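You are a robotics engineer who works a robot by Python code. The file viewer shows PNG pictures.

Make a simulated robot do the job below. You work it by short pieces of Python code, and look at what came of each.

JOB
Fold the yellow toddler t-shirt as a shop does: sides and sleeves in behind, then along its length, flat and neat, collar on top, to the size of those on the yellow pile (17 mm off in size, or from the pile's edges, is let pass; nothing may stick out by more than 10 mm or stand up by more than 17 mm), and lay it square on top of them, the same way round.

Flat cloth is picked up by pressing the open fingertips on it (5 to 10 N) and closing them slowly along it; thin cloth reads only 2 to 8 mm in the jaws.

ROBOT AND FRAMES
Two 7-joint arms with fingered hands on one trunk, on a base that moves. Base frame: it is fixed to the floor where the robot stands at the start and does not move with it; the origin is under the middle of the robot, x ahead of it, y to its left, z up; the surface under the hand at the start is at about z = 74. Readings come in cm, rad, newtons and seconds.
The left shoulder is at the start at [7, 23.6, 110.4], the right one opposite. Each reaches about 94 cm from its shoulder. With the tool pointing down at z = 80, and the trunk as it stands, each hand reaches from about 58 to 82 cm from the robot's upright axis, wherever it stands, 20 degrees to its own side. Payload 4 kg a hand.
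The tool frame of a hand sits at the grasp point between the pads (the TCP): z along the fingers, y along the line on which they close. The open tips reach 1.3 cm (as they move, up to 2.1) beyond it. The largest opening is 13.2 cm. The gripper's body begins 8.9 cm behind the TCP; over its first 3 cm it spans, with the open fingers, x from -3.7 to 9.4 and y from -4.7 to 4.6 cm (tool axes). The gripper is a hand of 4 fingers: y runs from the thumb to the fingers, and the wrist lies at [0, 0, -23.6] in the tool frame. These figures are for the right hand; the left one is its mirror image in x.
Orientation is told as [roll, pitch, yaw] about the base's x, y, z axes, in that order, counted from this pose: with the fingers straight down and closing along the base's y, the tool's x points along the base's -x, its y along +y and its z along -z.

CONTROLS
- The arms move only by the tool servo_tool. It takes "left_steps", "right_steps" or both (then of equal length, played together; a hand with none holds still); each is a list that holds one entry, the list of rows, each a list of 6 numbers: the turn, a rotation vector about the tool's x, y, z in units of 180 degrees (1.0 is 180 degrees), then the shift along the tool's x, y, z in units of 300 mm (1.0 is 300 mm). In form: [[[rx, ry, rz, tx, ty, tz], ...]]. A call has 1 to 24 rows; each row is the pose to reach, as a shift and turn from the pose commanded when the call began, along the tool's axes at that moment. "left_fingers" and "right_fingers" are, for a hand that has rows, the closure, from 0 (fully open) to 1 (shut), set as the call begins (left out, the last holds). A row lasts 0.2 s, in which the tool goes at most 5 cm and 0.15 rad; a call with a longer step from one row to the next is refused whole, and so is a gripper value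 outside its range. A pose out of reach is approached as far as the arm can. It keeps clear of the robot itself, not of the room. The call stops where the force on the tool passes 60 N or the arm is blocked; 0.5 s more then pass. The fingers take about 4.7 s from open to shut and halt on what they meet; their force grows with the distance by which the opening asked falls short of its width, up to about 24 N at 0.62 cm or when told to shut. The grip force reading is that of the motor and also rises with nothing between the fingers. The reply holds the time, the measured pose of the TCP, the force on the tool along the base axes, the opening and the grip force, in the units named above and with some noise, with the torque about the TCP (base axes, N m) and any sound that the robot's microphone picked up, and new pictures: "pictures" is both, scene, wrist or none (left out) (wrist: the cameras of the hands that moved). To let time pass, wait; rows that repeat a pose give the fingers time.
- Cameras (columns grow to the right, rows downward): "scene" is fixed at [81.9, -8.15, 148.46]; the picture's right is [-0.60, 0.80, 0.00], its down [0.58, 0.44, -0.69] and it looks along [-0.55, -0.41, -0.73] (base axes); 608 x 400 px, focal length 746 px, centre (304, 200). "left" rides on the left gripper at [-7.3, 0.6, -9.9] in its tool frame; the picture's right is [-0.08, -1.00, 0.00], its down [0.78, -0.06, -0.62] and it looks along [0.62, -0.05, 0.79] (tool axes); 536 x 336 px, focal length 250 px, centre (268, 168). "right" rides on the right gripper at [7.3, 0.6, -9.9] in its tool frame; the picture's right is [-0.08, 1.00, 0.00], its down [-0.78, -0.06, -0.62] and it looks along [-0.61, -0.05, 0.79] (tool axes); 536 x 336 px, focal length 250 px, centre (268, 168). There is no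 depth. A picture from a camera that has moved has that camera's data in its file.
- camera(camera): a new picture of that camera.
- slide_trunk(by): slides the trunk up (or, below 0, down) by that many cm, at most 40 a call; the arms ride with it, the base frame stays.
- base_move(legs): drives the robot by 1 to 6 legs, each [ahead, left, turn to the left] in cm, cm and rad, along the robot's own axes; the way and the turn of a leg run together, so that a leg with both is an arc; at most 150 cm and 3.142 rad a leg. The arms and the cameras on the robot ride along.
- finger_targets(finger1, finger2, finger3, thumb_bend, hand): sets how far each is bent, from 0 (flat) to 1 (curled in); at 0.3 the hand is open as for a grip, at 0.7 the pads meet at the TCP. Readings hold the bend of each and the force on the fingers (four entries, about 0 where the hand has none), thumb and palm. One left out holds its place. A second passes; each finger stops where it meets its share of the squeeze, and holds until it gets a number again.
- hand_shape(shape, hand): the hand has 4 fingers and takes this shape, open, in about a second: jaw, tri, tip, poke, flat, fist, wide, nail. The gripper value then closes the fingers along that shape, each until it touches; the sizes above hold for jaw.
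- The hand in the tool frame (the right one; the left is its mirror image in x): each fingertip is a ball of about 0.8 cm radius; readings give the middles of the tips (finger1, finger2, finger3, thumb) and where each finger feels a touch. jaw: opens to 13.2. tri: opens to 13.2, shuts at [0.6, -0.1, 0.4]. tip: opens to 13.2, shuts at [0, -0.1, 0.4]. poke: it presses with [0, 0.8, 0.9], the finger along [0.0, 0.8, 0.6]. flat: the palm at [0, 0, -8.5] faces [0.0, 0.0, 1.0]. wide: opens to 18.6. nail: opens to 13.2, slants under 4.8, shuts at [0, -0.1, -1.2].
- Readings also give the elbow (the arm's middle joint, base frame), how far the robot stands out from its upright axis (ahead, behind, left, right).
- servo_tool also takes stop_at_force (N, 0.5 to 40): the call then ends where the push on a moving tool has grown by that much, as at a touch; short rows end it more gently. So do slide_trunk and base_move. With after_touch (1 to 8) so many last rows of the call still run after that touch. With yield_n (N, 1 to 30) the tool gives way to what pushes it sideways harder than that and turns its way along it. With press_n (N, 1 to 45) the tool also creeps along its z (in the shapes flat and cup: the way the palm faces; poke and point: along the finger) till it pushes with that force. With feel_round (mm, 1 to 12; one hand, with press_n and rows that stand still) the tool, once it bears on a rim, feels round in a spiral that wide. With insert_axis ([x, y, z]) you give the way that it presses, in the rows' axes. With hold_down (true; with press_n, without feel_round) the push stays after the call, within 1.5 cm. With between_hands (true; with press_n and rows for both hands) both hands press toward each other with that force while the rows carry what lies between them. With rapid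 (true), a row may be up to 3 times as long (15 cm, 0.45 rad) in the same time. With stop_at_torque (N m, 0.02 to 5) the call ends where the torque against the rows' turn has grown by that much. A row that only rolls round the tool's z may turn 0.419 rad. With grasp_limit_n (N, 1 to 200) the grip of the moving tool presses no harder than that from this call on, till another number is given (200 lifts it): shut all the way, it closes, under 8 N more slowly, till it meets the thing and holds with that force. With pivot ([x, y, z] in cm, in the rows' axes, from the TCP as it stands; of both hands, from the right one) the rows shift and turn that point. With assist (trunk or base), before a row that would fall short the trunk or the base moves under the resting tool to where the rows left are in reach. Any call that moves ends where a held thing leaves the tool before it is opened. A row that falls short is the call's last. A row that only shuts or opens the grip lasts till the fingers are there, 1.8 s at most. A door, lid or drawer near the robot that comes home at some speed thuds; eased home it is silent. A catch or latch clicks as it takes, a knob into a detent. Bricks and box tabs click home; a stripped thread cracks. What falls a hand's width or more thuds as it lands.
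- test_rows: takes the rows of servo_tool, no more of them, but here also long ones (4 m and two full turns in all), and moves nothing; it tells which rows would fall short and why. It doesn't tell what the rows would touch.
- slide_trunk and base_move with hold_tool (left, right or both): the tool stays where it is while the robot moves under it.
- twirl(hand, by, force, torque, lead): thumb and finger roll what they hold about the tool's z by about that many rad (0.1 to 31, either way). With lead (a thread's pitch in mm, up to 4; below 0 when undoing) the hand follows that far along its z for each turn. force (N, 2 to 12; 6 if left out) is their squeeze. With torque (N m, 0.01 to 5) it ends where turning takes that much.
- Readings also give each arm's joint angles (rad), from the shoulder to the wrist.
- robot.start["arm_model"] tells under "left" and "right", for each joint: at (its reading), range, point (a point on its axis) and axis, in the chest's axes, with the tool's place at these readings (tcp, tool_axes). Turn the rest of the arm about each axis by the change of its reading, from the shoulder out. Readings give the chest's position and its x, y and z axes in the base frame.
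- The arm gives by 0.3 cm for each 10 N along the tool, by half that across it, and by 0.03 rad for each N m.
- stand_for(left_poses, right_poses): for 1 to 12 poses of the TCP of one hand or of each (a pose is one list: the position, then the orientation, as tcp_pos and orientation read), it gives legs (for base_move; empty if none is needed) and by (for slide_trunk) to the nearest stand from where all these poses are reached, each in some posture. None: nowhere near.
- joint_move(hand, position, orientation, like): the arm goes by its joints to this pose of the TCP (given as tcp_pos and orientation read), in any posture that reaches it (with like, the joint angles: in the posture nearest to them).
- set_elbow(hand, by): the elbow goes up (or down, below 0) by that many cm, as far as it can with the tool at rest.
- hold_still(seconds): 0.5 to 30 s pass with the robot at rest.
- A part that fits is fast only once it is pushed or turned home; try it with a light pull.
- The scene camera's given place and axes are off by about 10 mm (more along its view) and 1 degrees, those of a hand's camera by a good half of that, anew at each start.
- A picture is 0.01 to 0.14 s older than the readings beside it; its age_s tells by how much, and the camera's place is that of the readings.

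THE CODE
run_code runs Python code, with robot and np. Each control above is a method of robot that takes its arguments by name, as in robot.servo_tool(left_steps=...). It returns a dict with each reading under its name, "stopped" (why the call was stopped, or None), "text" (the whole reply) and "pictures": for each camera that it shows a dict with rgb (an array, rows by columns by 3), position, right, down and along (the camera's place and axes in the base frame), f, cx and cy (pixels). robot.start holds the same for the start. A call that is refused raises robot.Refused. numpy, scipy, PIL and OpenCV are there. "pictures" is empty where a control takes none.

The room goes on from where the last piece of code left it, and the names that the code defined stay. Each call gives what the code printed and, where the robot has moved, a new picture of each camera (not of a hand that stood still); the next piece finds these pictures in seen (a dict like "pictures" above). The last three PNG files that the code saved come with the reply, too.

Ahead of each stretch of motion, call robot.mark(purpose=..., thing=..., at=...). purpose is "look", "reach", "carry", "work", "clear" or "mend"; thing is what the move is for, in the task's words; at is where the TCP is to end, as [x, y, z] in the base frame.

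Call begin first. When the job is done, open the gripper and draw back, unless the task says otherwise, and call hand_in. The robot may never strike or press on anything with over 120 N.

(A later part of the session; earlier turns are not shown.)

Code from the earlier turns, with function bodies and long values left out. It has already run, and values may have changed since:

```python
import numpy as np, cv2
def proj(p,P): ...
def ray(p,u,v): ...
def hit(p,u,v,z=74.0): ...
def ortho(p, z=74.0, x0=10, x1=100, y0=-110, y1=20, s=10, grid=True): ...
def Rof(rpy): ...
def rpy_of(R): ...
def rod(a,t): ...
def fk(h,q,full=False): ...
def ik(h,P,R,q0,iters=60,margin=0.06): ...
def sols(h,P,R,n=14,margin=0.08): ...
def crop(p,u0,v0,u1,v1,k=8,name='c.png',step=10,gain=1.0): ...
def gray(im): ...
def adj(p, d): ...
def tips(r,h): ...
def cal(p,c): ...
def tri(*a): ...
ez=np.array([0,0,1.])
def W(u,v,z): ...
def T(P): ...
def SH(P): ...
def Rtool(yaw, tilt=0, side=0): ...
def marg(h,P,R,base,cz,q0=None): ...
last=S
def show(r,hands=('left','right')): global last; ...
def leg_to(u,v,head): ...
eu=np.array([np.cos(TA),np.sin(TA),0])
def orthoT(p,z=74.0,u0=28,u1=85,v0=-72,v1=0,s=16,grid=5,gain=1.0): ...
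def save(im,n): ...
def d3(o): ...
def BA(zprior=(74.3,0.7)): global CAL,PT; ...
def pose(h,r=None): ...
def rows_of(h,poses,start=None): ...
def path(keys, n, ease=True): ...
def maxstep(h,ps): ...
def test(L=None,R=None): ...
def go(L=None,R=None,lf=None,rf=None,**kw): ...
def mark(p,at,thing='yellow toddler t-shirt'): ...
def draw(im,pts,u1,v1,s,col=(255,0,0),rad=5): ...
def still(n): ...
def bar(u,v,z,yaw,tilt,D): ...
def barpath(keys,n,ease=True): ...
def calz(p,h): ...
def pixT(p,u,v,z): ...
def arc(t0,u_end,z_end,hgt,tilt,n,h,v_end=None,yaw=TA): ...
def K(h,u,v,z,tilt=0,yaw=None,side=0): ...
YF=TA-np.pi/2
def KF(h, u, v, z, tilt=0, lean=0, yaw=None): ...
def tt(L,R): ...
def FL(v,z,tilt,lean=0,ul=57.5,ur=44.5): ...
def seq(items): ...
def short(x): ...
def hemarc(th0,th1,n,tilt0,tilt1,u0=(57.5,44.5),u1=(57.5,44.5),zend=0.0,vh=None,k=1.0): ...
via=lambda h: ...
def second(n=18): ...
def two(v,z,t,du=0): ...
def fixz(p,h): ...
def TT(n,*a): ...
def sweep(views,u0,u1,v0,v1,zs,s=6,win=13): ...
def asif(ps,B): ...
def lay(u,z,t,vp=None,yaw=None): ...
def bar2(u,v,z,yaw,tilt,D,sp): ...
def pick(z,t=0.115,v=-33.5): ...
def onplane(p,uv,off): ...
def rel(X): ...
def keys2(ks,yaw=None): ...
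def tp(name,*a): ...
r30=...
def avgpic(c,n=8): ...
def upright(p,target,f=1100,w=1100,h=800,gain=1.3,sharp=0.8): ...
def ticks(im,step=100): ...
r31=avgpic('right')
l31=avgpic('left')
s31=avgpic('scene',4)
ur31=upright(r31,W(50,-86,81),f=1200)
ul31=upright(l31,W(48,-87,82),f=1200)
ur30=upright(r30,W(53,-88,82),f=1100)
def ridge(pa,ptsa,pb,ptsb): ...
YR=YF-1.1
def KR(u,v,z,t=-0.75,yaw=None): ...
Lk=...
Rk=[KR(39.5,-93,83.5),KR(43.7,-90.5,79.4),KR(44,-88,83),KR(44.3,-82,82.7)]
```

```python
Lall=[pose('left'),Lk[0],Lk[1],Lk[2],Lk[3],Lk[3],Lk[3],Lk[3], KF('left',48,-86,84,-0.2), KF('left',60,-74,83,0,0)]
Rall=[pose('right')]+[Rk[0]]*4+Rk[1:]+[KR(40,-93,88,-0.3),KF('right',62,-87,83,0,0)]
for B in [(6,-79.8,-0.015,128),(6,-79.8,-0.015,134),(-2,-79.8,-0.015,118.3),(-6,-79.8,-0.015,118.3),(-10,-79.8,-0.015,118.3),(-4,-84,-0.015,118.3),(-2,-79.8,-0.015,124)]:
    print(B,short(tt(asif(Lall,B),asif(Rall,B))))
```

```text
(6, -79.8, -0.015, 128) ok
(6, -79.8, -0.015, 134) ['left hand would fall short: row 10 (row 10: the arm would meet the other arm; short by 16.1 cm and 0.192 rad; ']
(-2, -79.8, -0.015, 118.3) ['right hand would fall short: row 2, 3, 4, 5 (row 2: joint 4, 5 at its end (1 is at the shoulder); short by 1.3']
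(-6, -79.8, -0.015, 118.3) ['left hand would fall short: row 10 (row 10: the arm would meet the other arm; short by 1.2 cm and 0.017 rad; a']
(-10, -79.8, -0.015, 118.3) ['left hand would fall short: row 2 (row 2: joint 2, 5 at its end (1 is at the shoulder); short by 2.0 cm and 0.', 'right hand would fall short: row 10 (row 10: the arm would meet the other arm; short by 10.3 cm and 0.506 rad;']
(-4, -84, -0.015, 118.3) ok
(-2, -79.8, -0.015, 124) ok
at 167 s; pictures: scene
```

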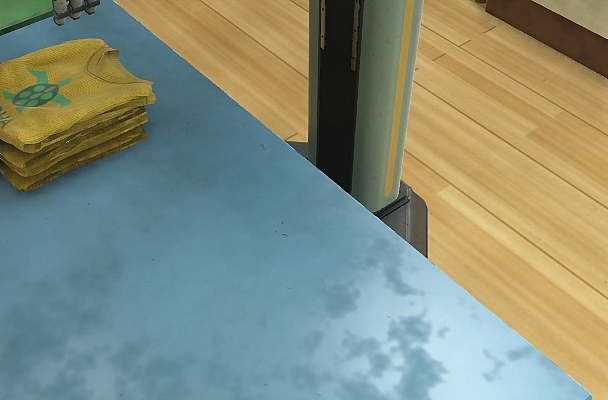

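```python
r=show(robot.slide_trunk(by=10,hold_tool='both'))
L=path([pose('left'),KF('left',47.8,-87.0,87.5,-0.22),KF('left',47.5,-87.4,83.7,-0.3)],13)
R=path([pose('right'),KR(37.3,-94,84.5,-0.72)],13)
x=short(tt(L,R));print(x,maxstep('left',L),maxstep('right',R))
if x=='ok':
    r=go(L=L,R=R,lf=0.66,rf=0.72,pictures='both')
    for h in ('left','right'): print(h,[T(t).round(1) for t in tips(r,h)])
    r32=avgpic('right'); l32=avgpic('left')
    ur32=upright(r32,W(46,-87,81),f=800); save(ticks(ur32['rgb']),'a.png')
    ul32=upright(l32,W(46,-87,82),f=600); save(ticks(ul32['rgb']),'b.png')
```

```text
t 169.5 stopped None base [-11.21, -79.19, -0.23] chest z 128.18
  left T [ 48.94 -84.56  92.04] rpy [-0.04, 0.0, -0.208] F [0.3, 0.2, 0.5] w 5.58 gf 0.0 ff [0.0, 0.0, 0.0, 0.1, 0.1, 0.1]
     q [1.962, -0.009, -2.166, 1.859, -0.857, 0.204, -1.29] elbow [ 46. -60. 140.]
  right T [ 42.97 -99.53  87.78] rpy [0.545, -0.347, -0.05] F [0.6, 0.4, 0.5] w 5.03 gf 0.0 ff [0.0, 0.0, 0.1, 0.0, 0.0, 0.1]
     q [1.653, 1.36, -2.292, 2.311, -0.473, -0.105, 0.408] elbow [  22. -137.  127.]
ok (np.float64(0.8960955558246998), 0.03575525139704873) (np.float64(0.7805877778113117), 0.11854697294920631)
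t 172.5 stopped None base [-11.21, -79.19, -0.23] chest z 128.25
  left T [ 47.49 -87.44  83.37] rpy [0.293, -0.001, -0.22] F [0.3, 0.3, 0.4] w 4.41 gf 0.0 ff [0.1, 0.1, 0.0, 0.0, 0.1, 0.0]
     q [1.649, -0.393, -2.185, 1.361, -1.243, 0.25, -1.405] elbow [ 44. -72. 129.]
  right T [ 37.27 -93.96  84.85] rpy [0.716, 0.0, -1.319] F [0.4, -0.2, 0.2] w 3.74 gf 0.1 ff [0.0, 0.0, 0.0, 0.1, 0.0, 0.0]
     q [0.663, 1.054, -2.14, 2.512, 1.023, -0.911, 0.415] elbow [  23. -132.  112.]
left [array([ 49.8, -84.4,  83.8]), array([ 47.5, -84.5,  83.8]), array([ 45.2, -84.4,  83.8]), array([ 47.5, -90.4,  82.1])]
right [array([ 38.3, -90.9,  86.2]), array([ 39.3, -92.9,  86.3]), array([ 40.4, -95. ,  86.2]), array([ 35.5, -94.8,  82.8])]
at 173 s; pictures: scene, right, left, a.png, b.png
```

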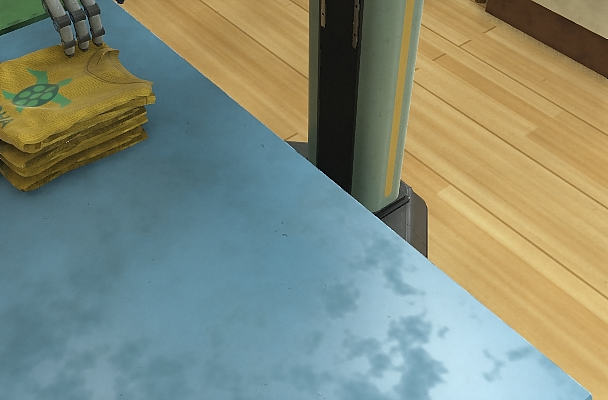

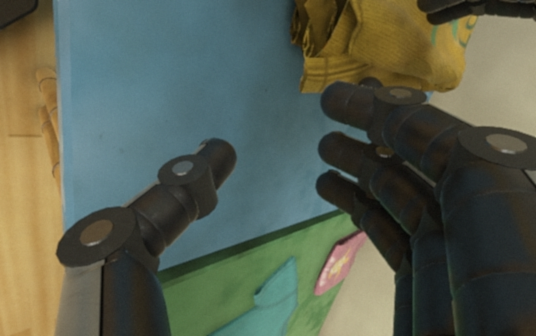

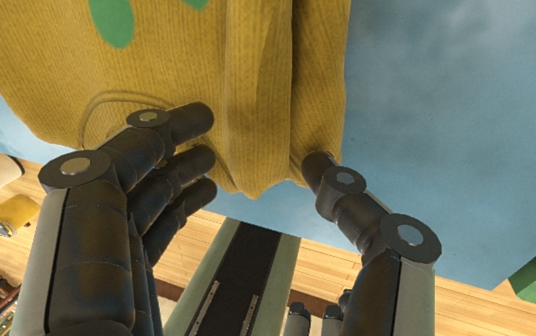

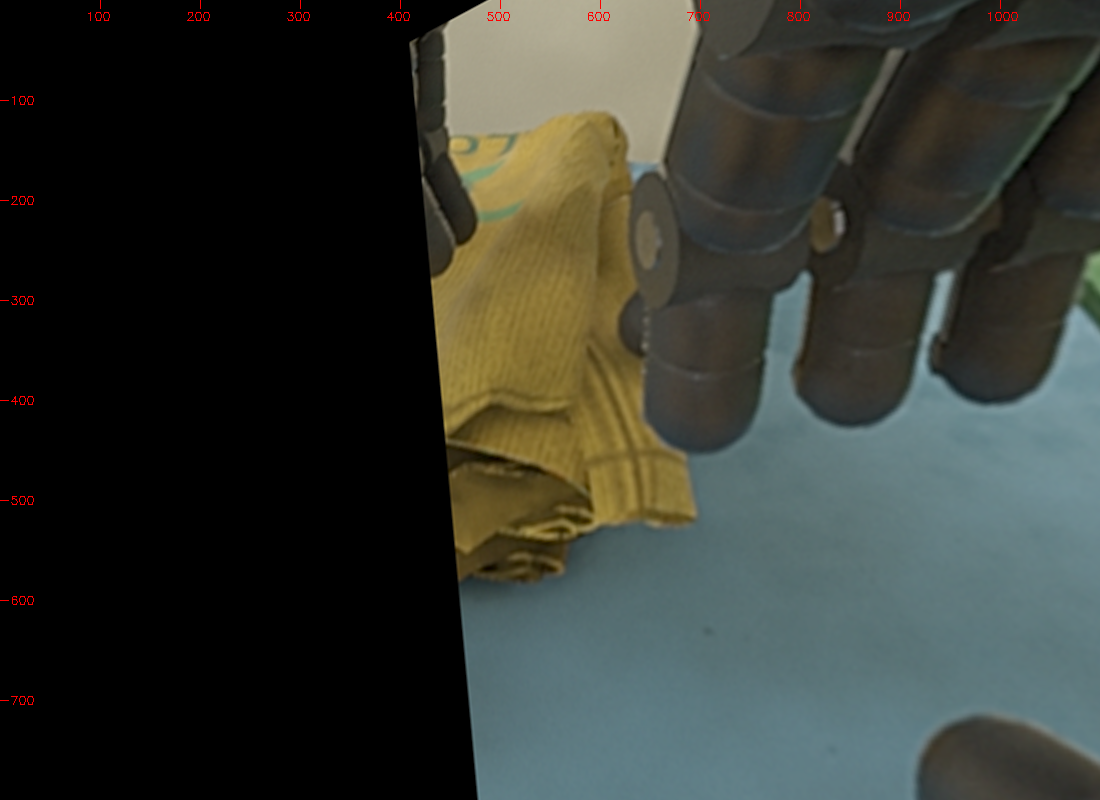

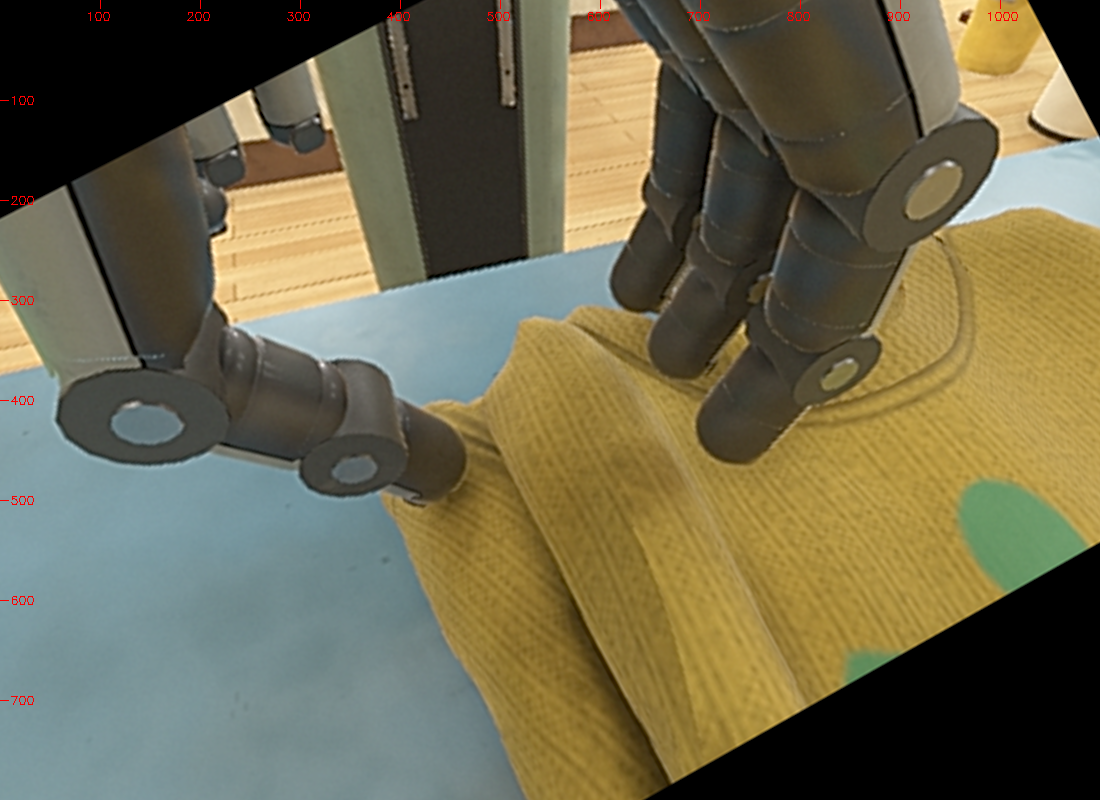

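```python
mark('mend',W(54,-79,91.5),thing='top layer of the yellow toddler t-shirt')
a=KF('left',47.5,-87.4,83.0,-0.3)
L=[KF('left',47.5,-87.4,83.25,-0.3),a]+path([a,KF('left',47.5,-86.0,83.3,-0.27)],7,ease=False)
L+= [L[-1]]*2
t=robot.test_rows(left_steps=[rows_of('left',L)]); print(t['text'][:200])
r=go(L=L,lf=1.0,grasp_limit_n=12)
L=path([pose('left'),KF('left',48.0,-85.4,86.3,-0.15,-0.03)],5)
r=go(L=L,pictures='both')
r33=avgpic('right'); l33=avgpic('left')
ur33=upright(r33,W(46,-89,83),f=800); save(ticks(ur33['rgb']),'a.png')
ul33=upright(l33,W(48,-87,83),f=600); save(ticks(ul33['rgb']),'b.png')
crop(r['pictures']['scene'],0,0,200,190,6,'c.png',gain=1.2)
```

```text
every row is in reach
left fingertips at the last pose, as now bent (base frame): [[31.1, -91.7, 83.3], [28.8, -91.2, 83.3], [26.6, -90.7, 83.3], [27.5, -97.1, 81.7]]
t 175.7 stopped None base [-11.21, -79.19, -0.23] chest z 128.25
  left T [ 47.63 -86.02  83.01] rpy [0.272, 0.0, -0.211] F [0.3, 0.4, 0.8] w 0.0 gf 12.1 ff [0.1, 0.0, 0.0, 0.0, 0.0, 0.1]
     q [1.649, -0.332, -2.182, 1.426, -1.218, 0.213, -1.389] elbow [ 45. -70. 129.]
t 177.2 stopped None base [-11.21, -79.19, -0.23] chest z 128.25
  left T [ 47.9  -85.37  85.9 ] rpy [0.145, 0.03, -0.216] F [0.8, 0.5, 0.4] w 0.0 gf 12.1 ff [0.0, 0.0, 0.0, 0.0, 0.1, 0.0]
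     q [1.71, -0.166, -2.101, 1.595, -1.152, 0.178, -1.393] elbow [ 47. -65. 131.]
at 178 s; pictures: scene, left, a.png, b.png, c.png
```

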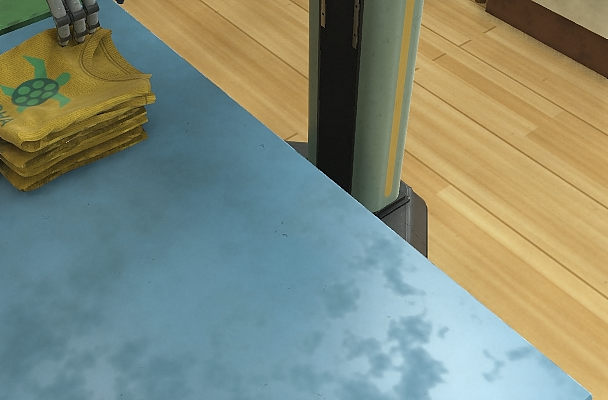

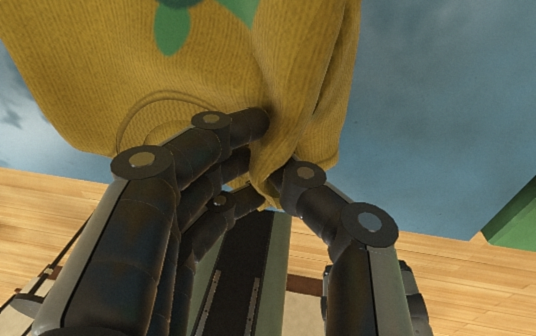

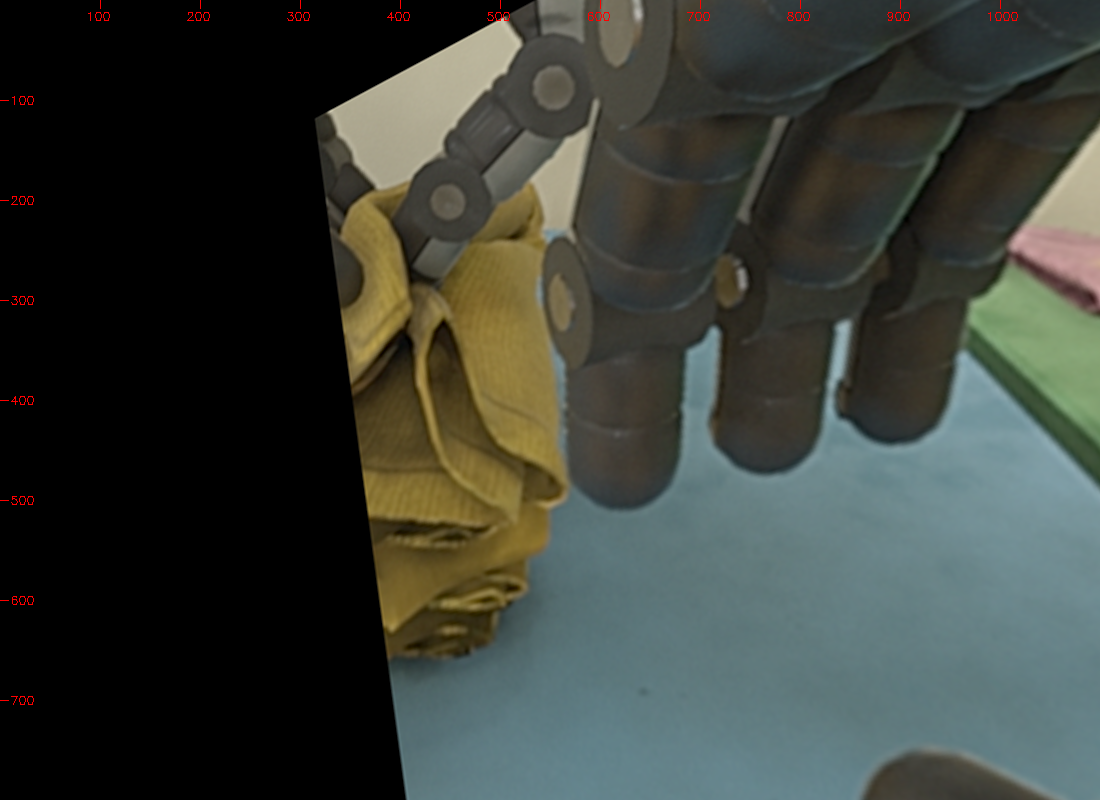

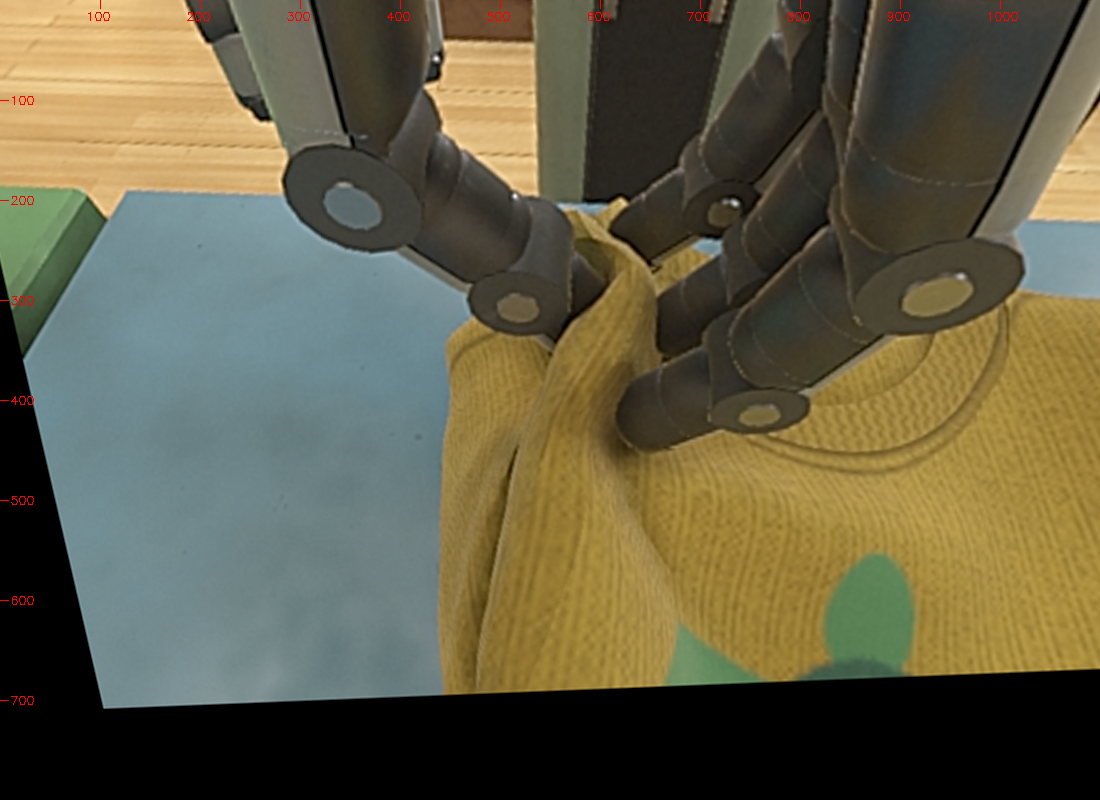

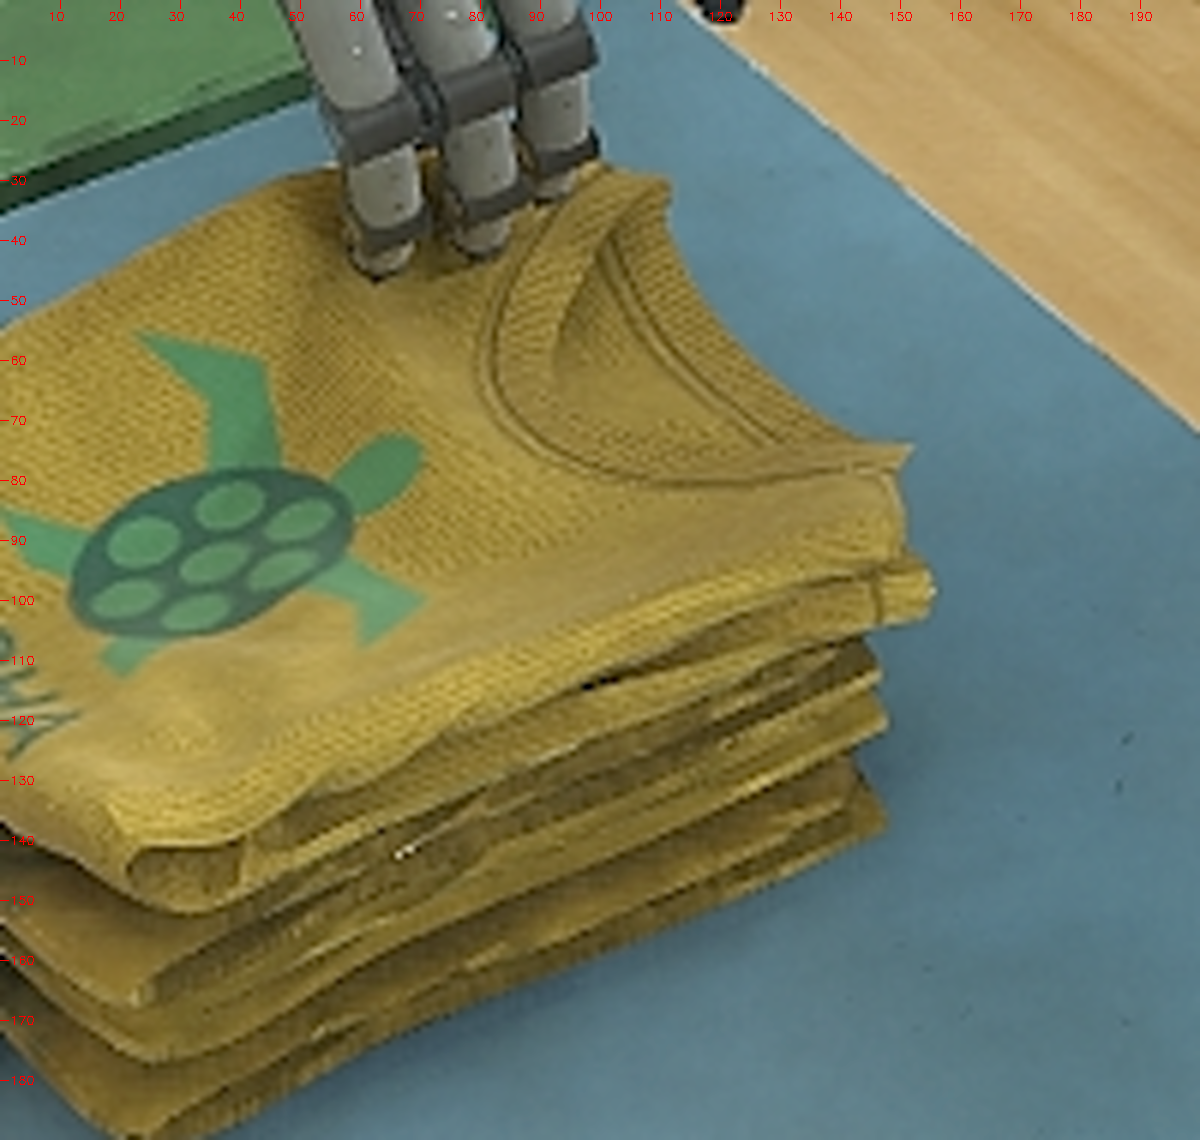

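```python
ur33=upright(r33,W(46,-88.5,82),f=1700,gain=1.5); save(ticks(ur33['rgb']),'a.png')
im=np.hstack([orthoT(l33,81,38,66,-96,-72,22,gain=1.2),orthoT(l31,81,38,66,-96,-72,22,gain=1.2)])
save(im,'b.png')
ua=upright(r33,W(46,-89,83),f=800)
tp('outer fold hem end',(ua,(566,490)),(ul33,(449,340)))
tp('thumb knuckle',(ua,(447,200)),(ul33,(517,306)))
print([T(t).round(2) for t in tips(last,'left')],T(r33['position']),T(l33['position']))
for nm,p in [('apex',(430,290)),('inner fold',(518,520)),('outer fold',(566,492)),('body hem',(400,520)),('pile corner',(548,545)),('pile 2',(527,585))]:
    print(nm,[ (T(ua['position']+ray(ua,*p)*((uu-T(ua['position'])[0])/(ray(ua,*p)@eu)))).round(1) for uu in (43.5,44.5,45.5,46.5)])
```

```text
outer fold hem end [ 44.92 -89.86  81.24] [array([16.2, -2.4]), array([12.8, -0. ])]
thumb knuckle [ 48.28 -86.96  87.2 ] [array([27.7,  0.8]), array([34.3, -5.4])]
[array([ 50.17, -84.94,  85.41]), array([ 47.9 , -84.33,  85.35]), array([ 45.63, -85.23,  85.57]), array([ 47.92, -86.4 ,  85.25])] [ 28.933 -90.465  91.781] [ 55.861 -86.632  96.153]
apex [array([ 43.5, -86.9,  86.6]), array([ 44.5, -86.6,  86.2]), array([ 45.5, -86.4,  85.9]), array([ 46.5, -86.1,  85.5])]
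inner fold [array([ 43.5, -88.5,  81.2]), array([ 44.5, -88.4,  80.5]), array([ 45.5, -88.2,  79.8]), array([ 46.5, -88.1,  79.1])]
outer fold [array([ 43.5, -89.6,  82. ]), array([ 44.5, -89.5,  81.4]), array([ 45.5, -89.4,  80.7]), array([ 46.5, -89.4,  80. ])]
body hem [array([ 43.5, -85.8,  81.1]), array([ 44.5, -85.5,  80.3]), array([ 45.5, -85.2,  79.6]), array([ 46.5, -84.8,  78.9])]
pile corner [array([ 43.5, -89.2,  80.6]), array([ 44.5, -89.1,  79.8]), array([ 45.5, -89. ,  79.1]), array([ 46.5, -88.9,  78.3])]
pile 2 [array([ 43.5, -88.7,  79.4]), array([ 44.5, -88.6,  78.6]), array([ 45.5, -88.4,  77.7]), array([ 46.5, -88.3,  76.9])]
at 178 s; pictures: a.png, b.png
```

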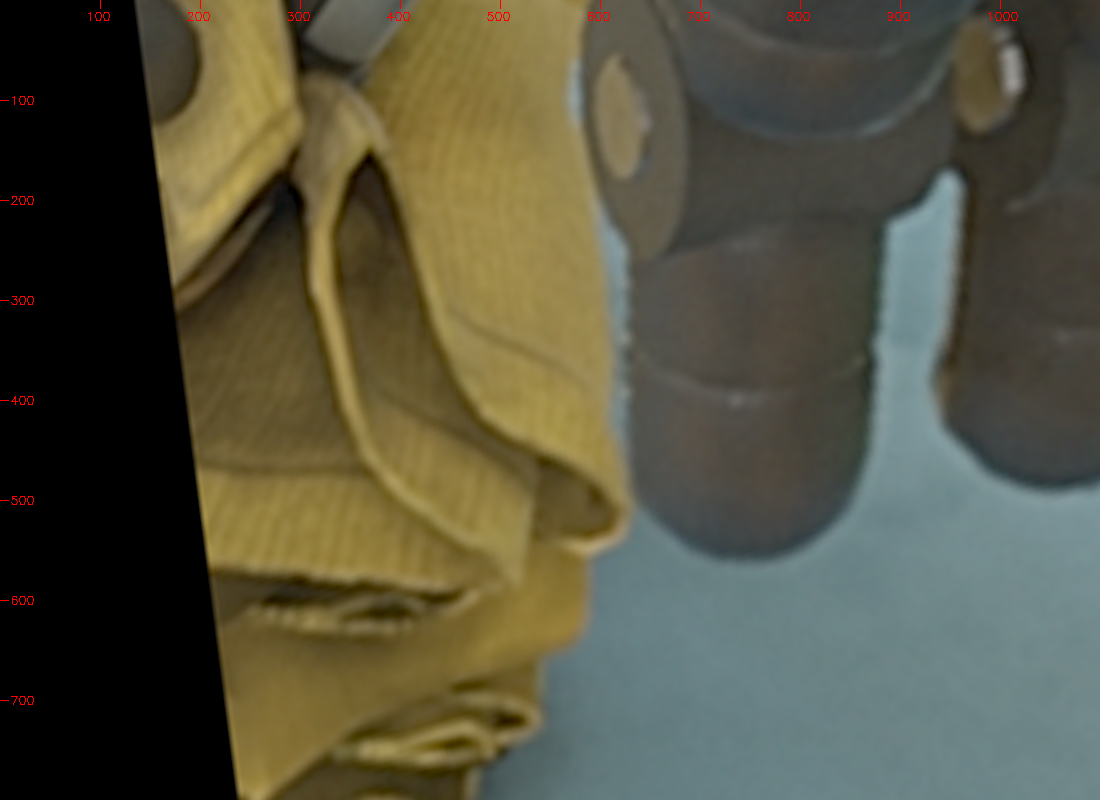

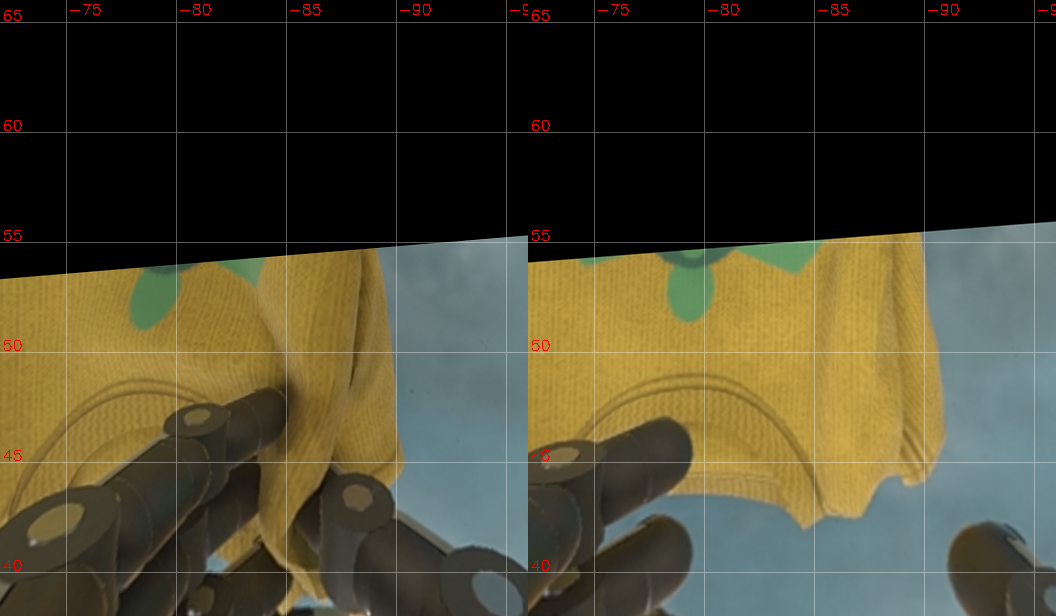

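```python
def KRtip(u,v,z,t=-0.75,yaw=None,f=1):
    # pose that puts the right hand's finger f (ball centre) at common (u,v,z)
    P,R=KR(u,v,z,t,yaw); return P-R@np.array(last['right_fingertips'][f]),R
L=path([pose('left'),KF('left',48.0,-82.5,85.2,0.08,-0.12)],9)
R=path([pose('right'),KRtip(45.2,-89.2,85.3,-0.8)],9)
x=short(tt(L,R));print(x,maxstep('left',L),maxstep('right',R))
if x=='ok':
    mark('mend',W(48,-82.5,85.2),thing='hem flap of the yellow toddler t-shirt')
    r=go(L=L,R=R,pictures='both')
    for h in ('left','right'): print(h,[T(t).round(1) for t in tips(r,h)])
    r34=avgpic('right'); l34=avgpic('left')
    ur34=upright(r34,W(46,-87.5,82),f=800,gain=1.5); save(ticks(ur34['rgb']),'a.png')
    ul34=upright(l34,W(48,-86,83),f=600); save(ticks(ul34['rgb']),'b.png')
    crop(r['pictures']['scene'],0,0,200,190,6,'c.png',gain=1.2)
```

```text
ok (np.float64(0.4063212655683473), 0.03223013204923555) (np.float64(0.9485026555508683), 0.011049727324994587)
t 182.5 stopped None base [-11.21, -79.19, -0.23] chest z 128.24
  left T [ 48.07 -82.5   84.91] rpy [-0.075, 0.124, -0.215] F [0.5, -0.1, 0.2] w 0.0 gf 11.9 ff [0.1, 0.1, 0.0, 0.0, 0.0, 0.0]
     q [1.669, 0.113, -2.093, 1.738, -0.969, 0.133, -1.515] elbow [ 48. -56. 130.]
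  right T [ 43.36 -90.15  83.98] rpy [0.801, 0.005, -1.316] F [0.1, 0.1, 0.6] w 3.74 gf 0.0 ff [0.0, 0.0, 0.1, 0.0, 0.1, 0.0]
     q [0.78, 0.942, -2.075, 2.367, 0.826, -0.941, 0.668] elbow [  27. -130.  111.]
left [array([ 50.3, -82.3,  84.3]), array([ 48. , -81.6,  84.2]), array([ 45.7, -82.5,  84.8]), array([ 48.1, -83.7,  84.5])]
right [array([ 44.3, -87.2,  85.5]), array([ 45.2, -89.1,  85.6]), array([ 46.4, -91.2,  85.5]), array([ 41.7, -90.9,  81.7])]
at 183 s; pictures: scene, right, left, a.png, b.png, c.png
```

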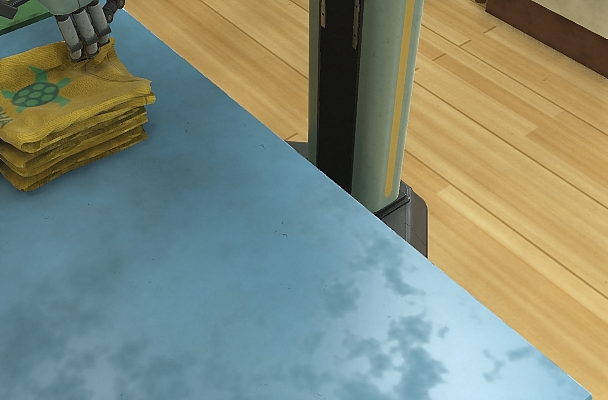

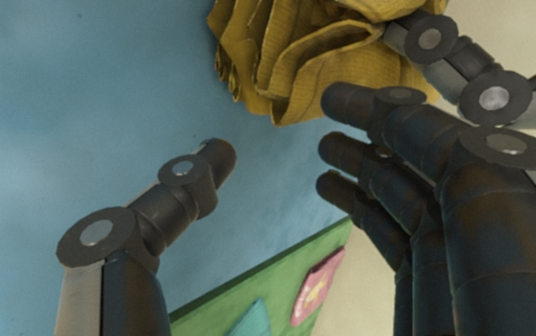

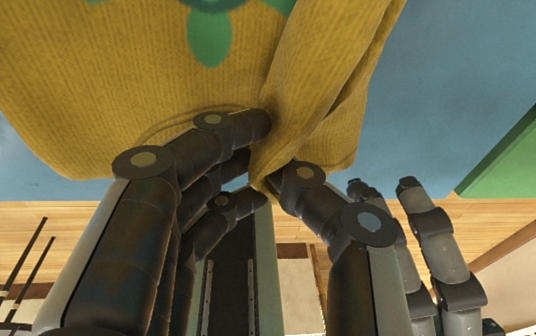

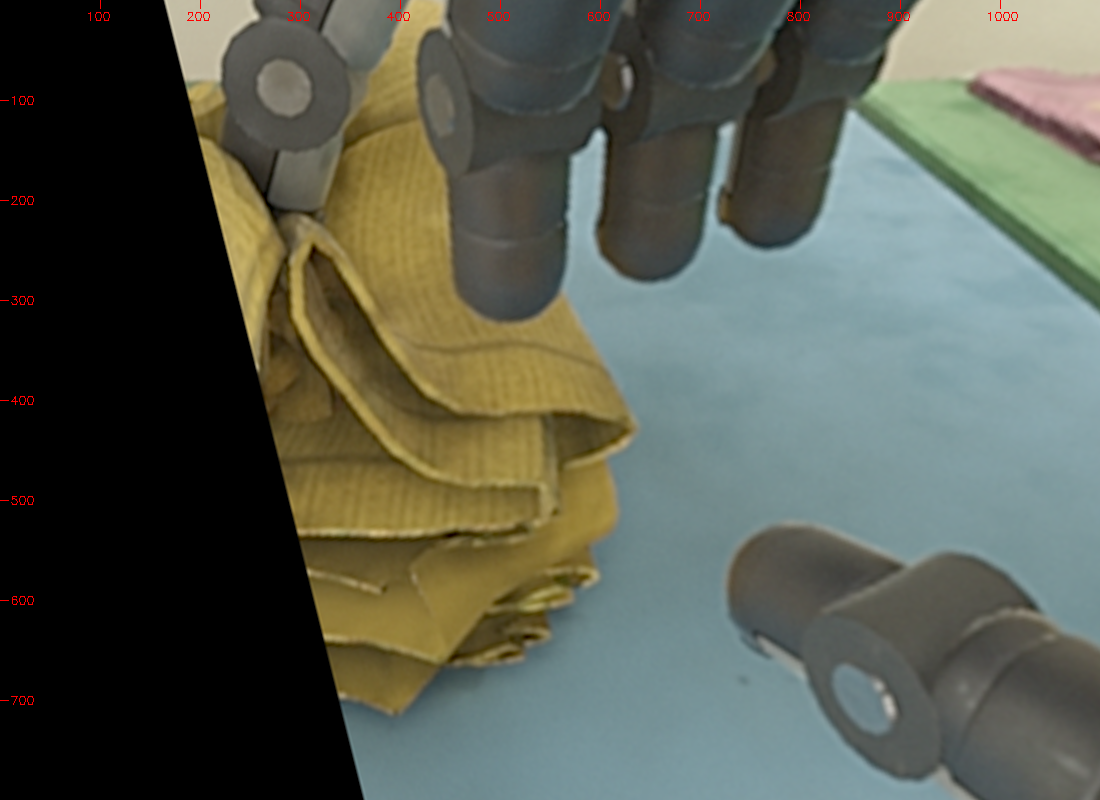

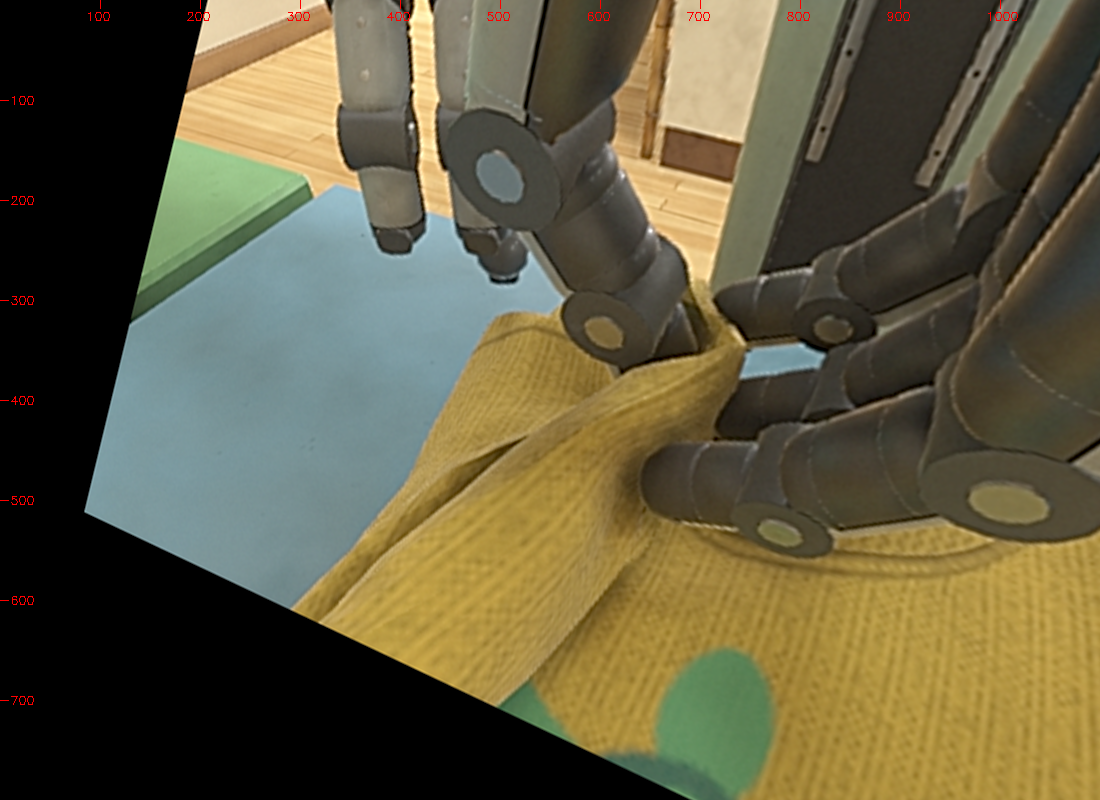

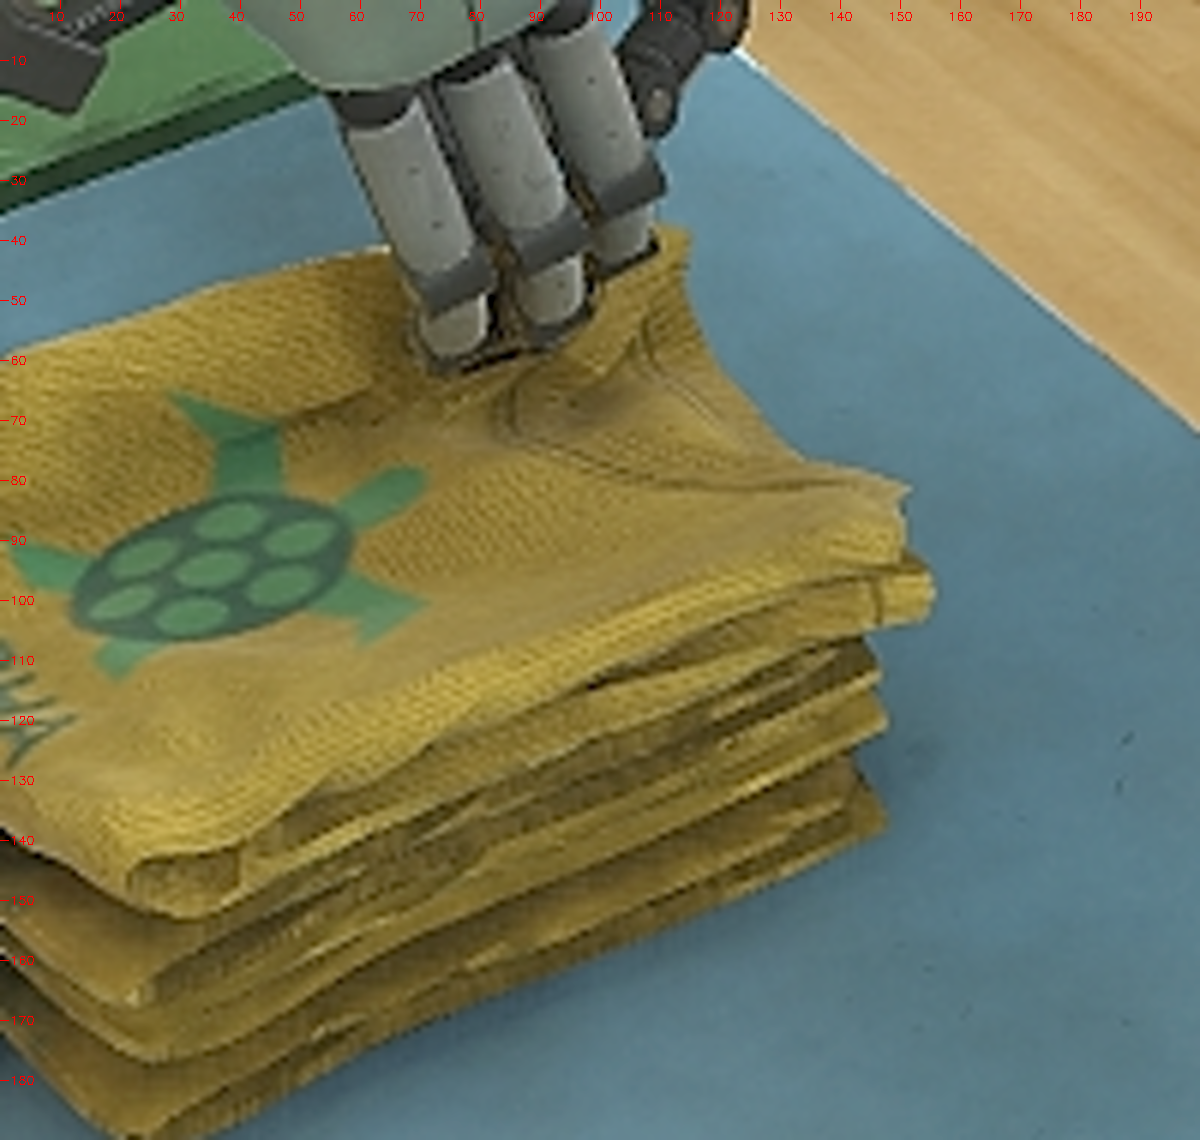

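```python
tp('outer fold hem end (L,R)',(ur34,(635,428)),(ul34,(495,315)))
tp('hemline at fold',(ur34,(608,378)),(ul34,(482,342)))
tp('outer fold (R,R)',(ur34,(635,428)),(ua,(566,490)))
tp('pile corner (R,R)',(ur34,(617,520)),(ua,(548,545)))
tp('pile 2 corner (R,R)',(ur34,(598,577)),(ua,(527,588)))
tp('pile 3 corner (R,R)',(ur34,(550,637)),(ua,(496,640)))
tp('right f3 tip',(ur34,(772,203)),(ul34,(397,232)))
print([T(t).round(2)-[0,0,0.3] for t in tips(last,'right')])
for nm,p in [('apex',(305,220)),('bend',(450,405)),('inner fold',(548,500)),('outer fold',(635,428)),('body hem',(400,533)),('pile corner',(617,515))]:
    print(nm,[ (T(ur34['position']+ray(ur34,*p)*((uu-T(ur34['position'])[0])/(ray(ur34,*p)@eu)))).round(1) for uu in (43.5,44.5,45.5,46.5)])
im=np.hstack([orthoT(l34,81,38,60,-96,-68,22,gain=1.2),orthoT(r34,80,38,60,-96,-80,22,gain=1.4)])
save(im,'b.png')
```

```text
outer fold hem end (L,R) [ 45.08 -89.12  82.18] [array([13.9, -7.2]), array([7.6, 4.2])]
hemline at fold [ 46.39 -88.79  82.3 ] [array([12.3, -6.4]), array([7.6, 4.1])]
outer fold (R,R) [ 48.12 -89.39  79.32] [array([-4.3, 10.8]), array([ 4. , -8.2])]
pile corner (R,R) [ 46.62 -88.93  78.26] [array([-1.5,  2.4]), array([ 1.3, -1.8])]
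pile 2 corner (R,R) [ 45.74 -88.45  77.48] [array([-2.1,  3. ]), array([ 1.9, -2.2])]
pile 3 corner (R,R) [ 46.02 -87.47  75.22] [array([-1.2,  1.4]), array([ 1.1, -1. ])]
right f3 tip [ 46.56 -91.16  85.44] [array([ 3.9, -3.5]), array([2.3, 2.3])]
[array([ 44.26, -87.15,  85.2 ]), array([ 45.25, -89.13,  85.28]), array([ 46.36, -91.24,  85.22]), array([ 41.73, -90.93,  81.43])]
apex [array([ 43.5, -84.5,  86.6]), array([ 44.5, -84.2,  86.1]), array([ 45.5, -83.9,  85.7]), array([ 46.5, -83.7,  85.3])]
bend [array([ 43.5, -86. ,  83.8]), array([ 44.5, -85.9,  83.1]), array([ 45.5, -85.8,  82.3]), array([ 46.5, -85.7,  81.6])]
inner fold [array([ 43.5, -87.3,  81.9]), array([ 44.5, -87.4,  81. ]), array([ 45.5, -87.4,  80. ]), array([ 46.5, -87.5,  79.1])]
outer fold [array([ 43.5, -88.6,  83.3]), array([ 44.5, -88.8,  82.5]), array([ 45.5, -89. ,  81.7]), array([ 46.5, -89.2,  80.9])]
body hem [array([ 43.5, -85. ,  81.3]), array([ 44.5, -84.8,  80.3]), array([ 45.5, -84.6,  79.3]), array([ 46.5, -84.4,  78.3])]
pile corner [array([ 43.5, -88.4,  81.6]), array([ 44.5, -88.6,  80.6]), array([ 45.5, -88.8,  79.6]), array([ 46.5, -88.9,  78.6])]
at 183 s; pictures: b.png
```

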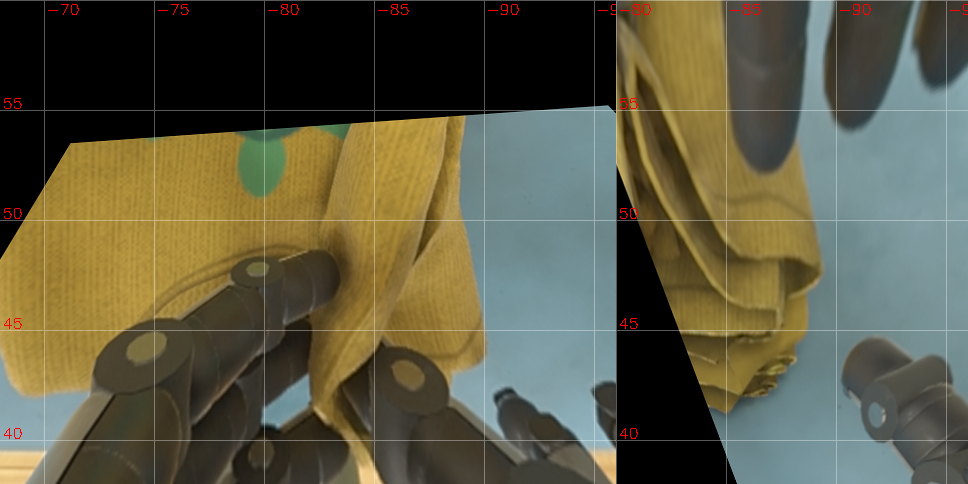

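```python
R=path([pose('right'),KRtip(46.0,-88.2,84.0,-0.8),KRtip(46.4,-87.7,81.9,-0.8)],6)
t=robot.test_rows(right_steps=[rows_of('right',R)]); print(t['text'][:300])
mark('mend',R[-1][0],thing='hem flap of the yellow toddler t-shirt')
r=go(R=R,stop_at_force=6)
ax=(pose('right')[1].T@(-ez)).tolist()
try:
    r=show(robot.servo_tool(right_steps=still(5),press_n=5,insert_axis=ax,hold_down=True,pictures='both'),['right'])
except robot.Refused as e:
    print('refused',e)
for h in ('left','right'): print(h,[T(t).round(1) for t in tips(last,h)])
r35=avgpic('right'); l35=avgpic('left')
ur35=upright(r35,W(46,-87.5,82),f=800,gain=1.5); save(ticks(ur35['rgb']),'a.png')
ul35=upright(l35,W(48,-86,83),f=600); save(ticks(ul35['rgb']),'b.png')
```

```text
every row is in reach
right fingertips at the last pose, as now bent (base frame): [[26.0, -93.5, 82.1], [26.6, -95.7, 82.1], [27.2, -97.9, 82.1], [22.9, -96.7, 78.4]]
t 184.6 stopped None base [-11.21, -79.19, -0.23] chest z 128.24
  right T [ 44.44 -88.81  80.59] rpy [0.805, 0.0, -1.318] F [0.1, 0.0, 0.9] w 3.74 gf 0.0 ff [0.0, 0.0, 0.1, 0.1, 0.0, 0.1]
     q [0.752, 0.866, -2.051, 2.243, 0.787, -0.92, 0.733] elbow [  28. -128.  109.]
t 186.0 stopped None base [-11.21, -79.19, -0.23] chest z 128.23
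  right T [ 44.46 -88.83  80.27] rpy [0.808, 0.002, -1.318] F [-0.8, -0.6, 3.2] w 3.78 gf 0.1 ff [0.2, 0.0, 0.0, 0.0, 0.1, 0.0]
     q [0.747, 0.864, -2.051, 2.231, 0.782, -0.909, 0.742] elbow [  28. -128.  109.]
left [array([ 50.3, -82.3,  84.3]), array([ 48. , -81.6,  84.2]), array([ 45.6, -82.6,  84.8]), array([ 48. , -83.7,  84.5])]
right [array([ 45.5, -85.8,  81.8]), array([ 46.5, -87.9,  81.9]), array([ 47.4, -89.9,  81.8]), array([ 42.8, -89.6,  78. ])]
at 187 s; pictures: scene, right, a.png, b.png
```

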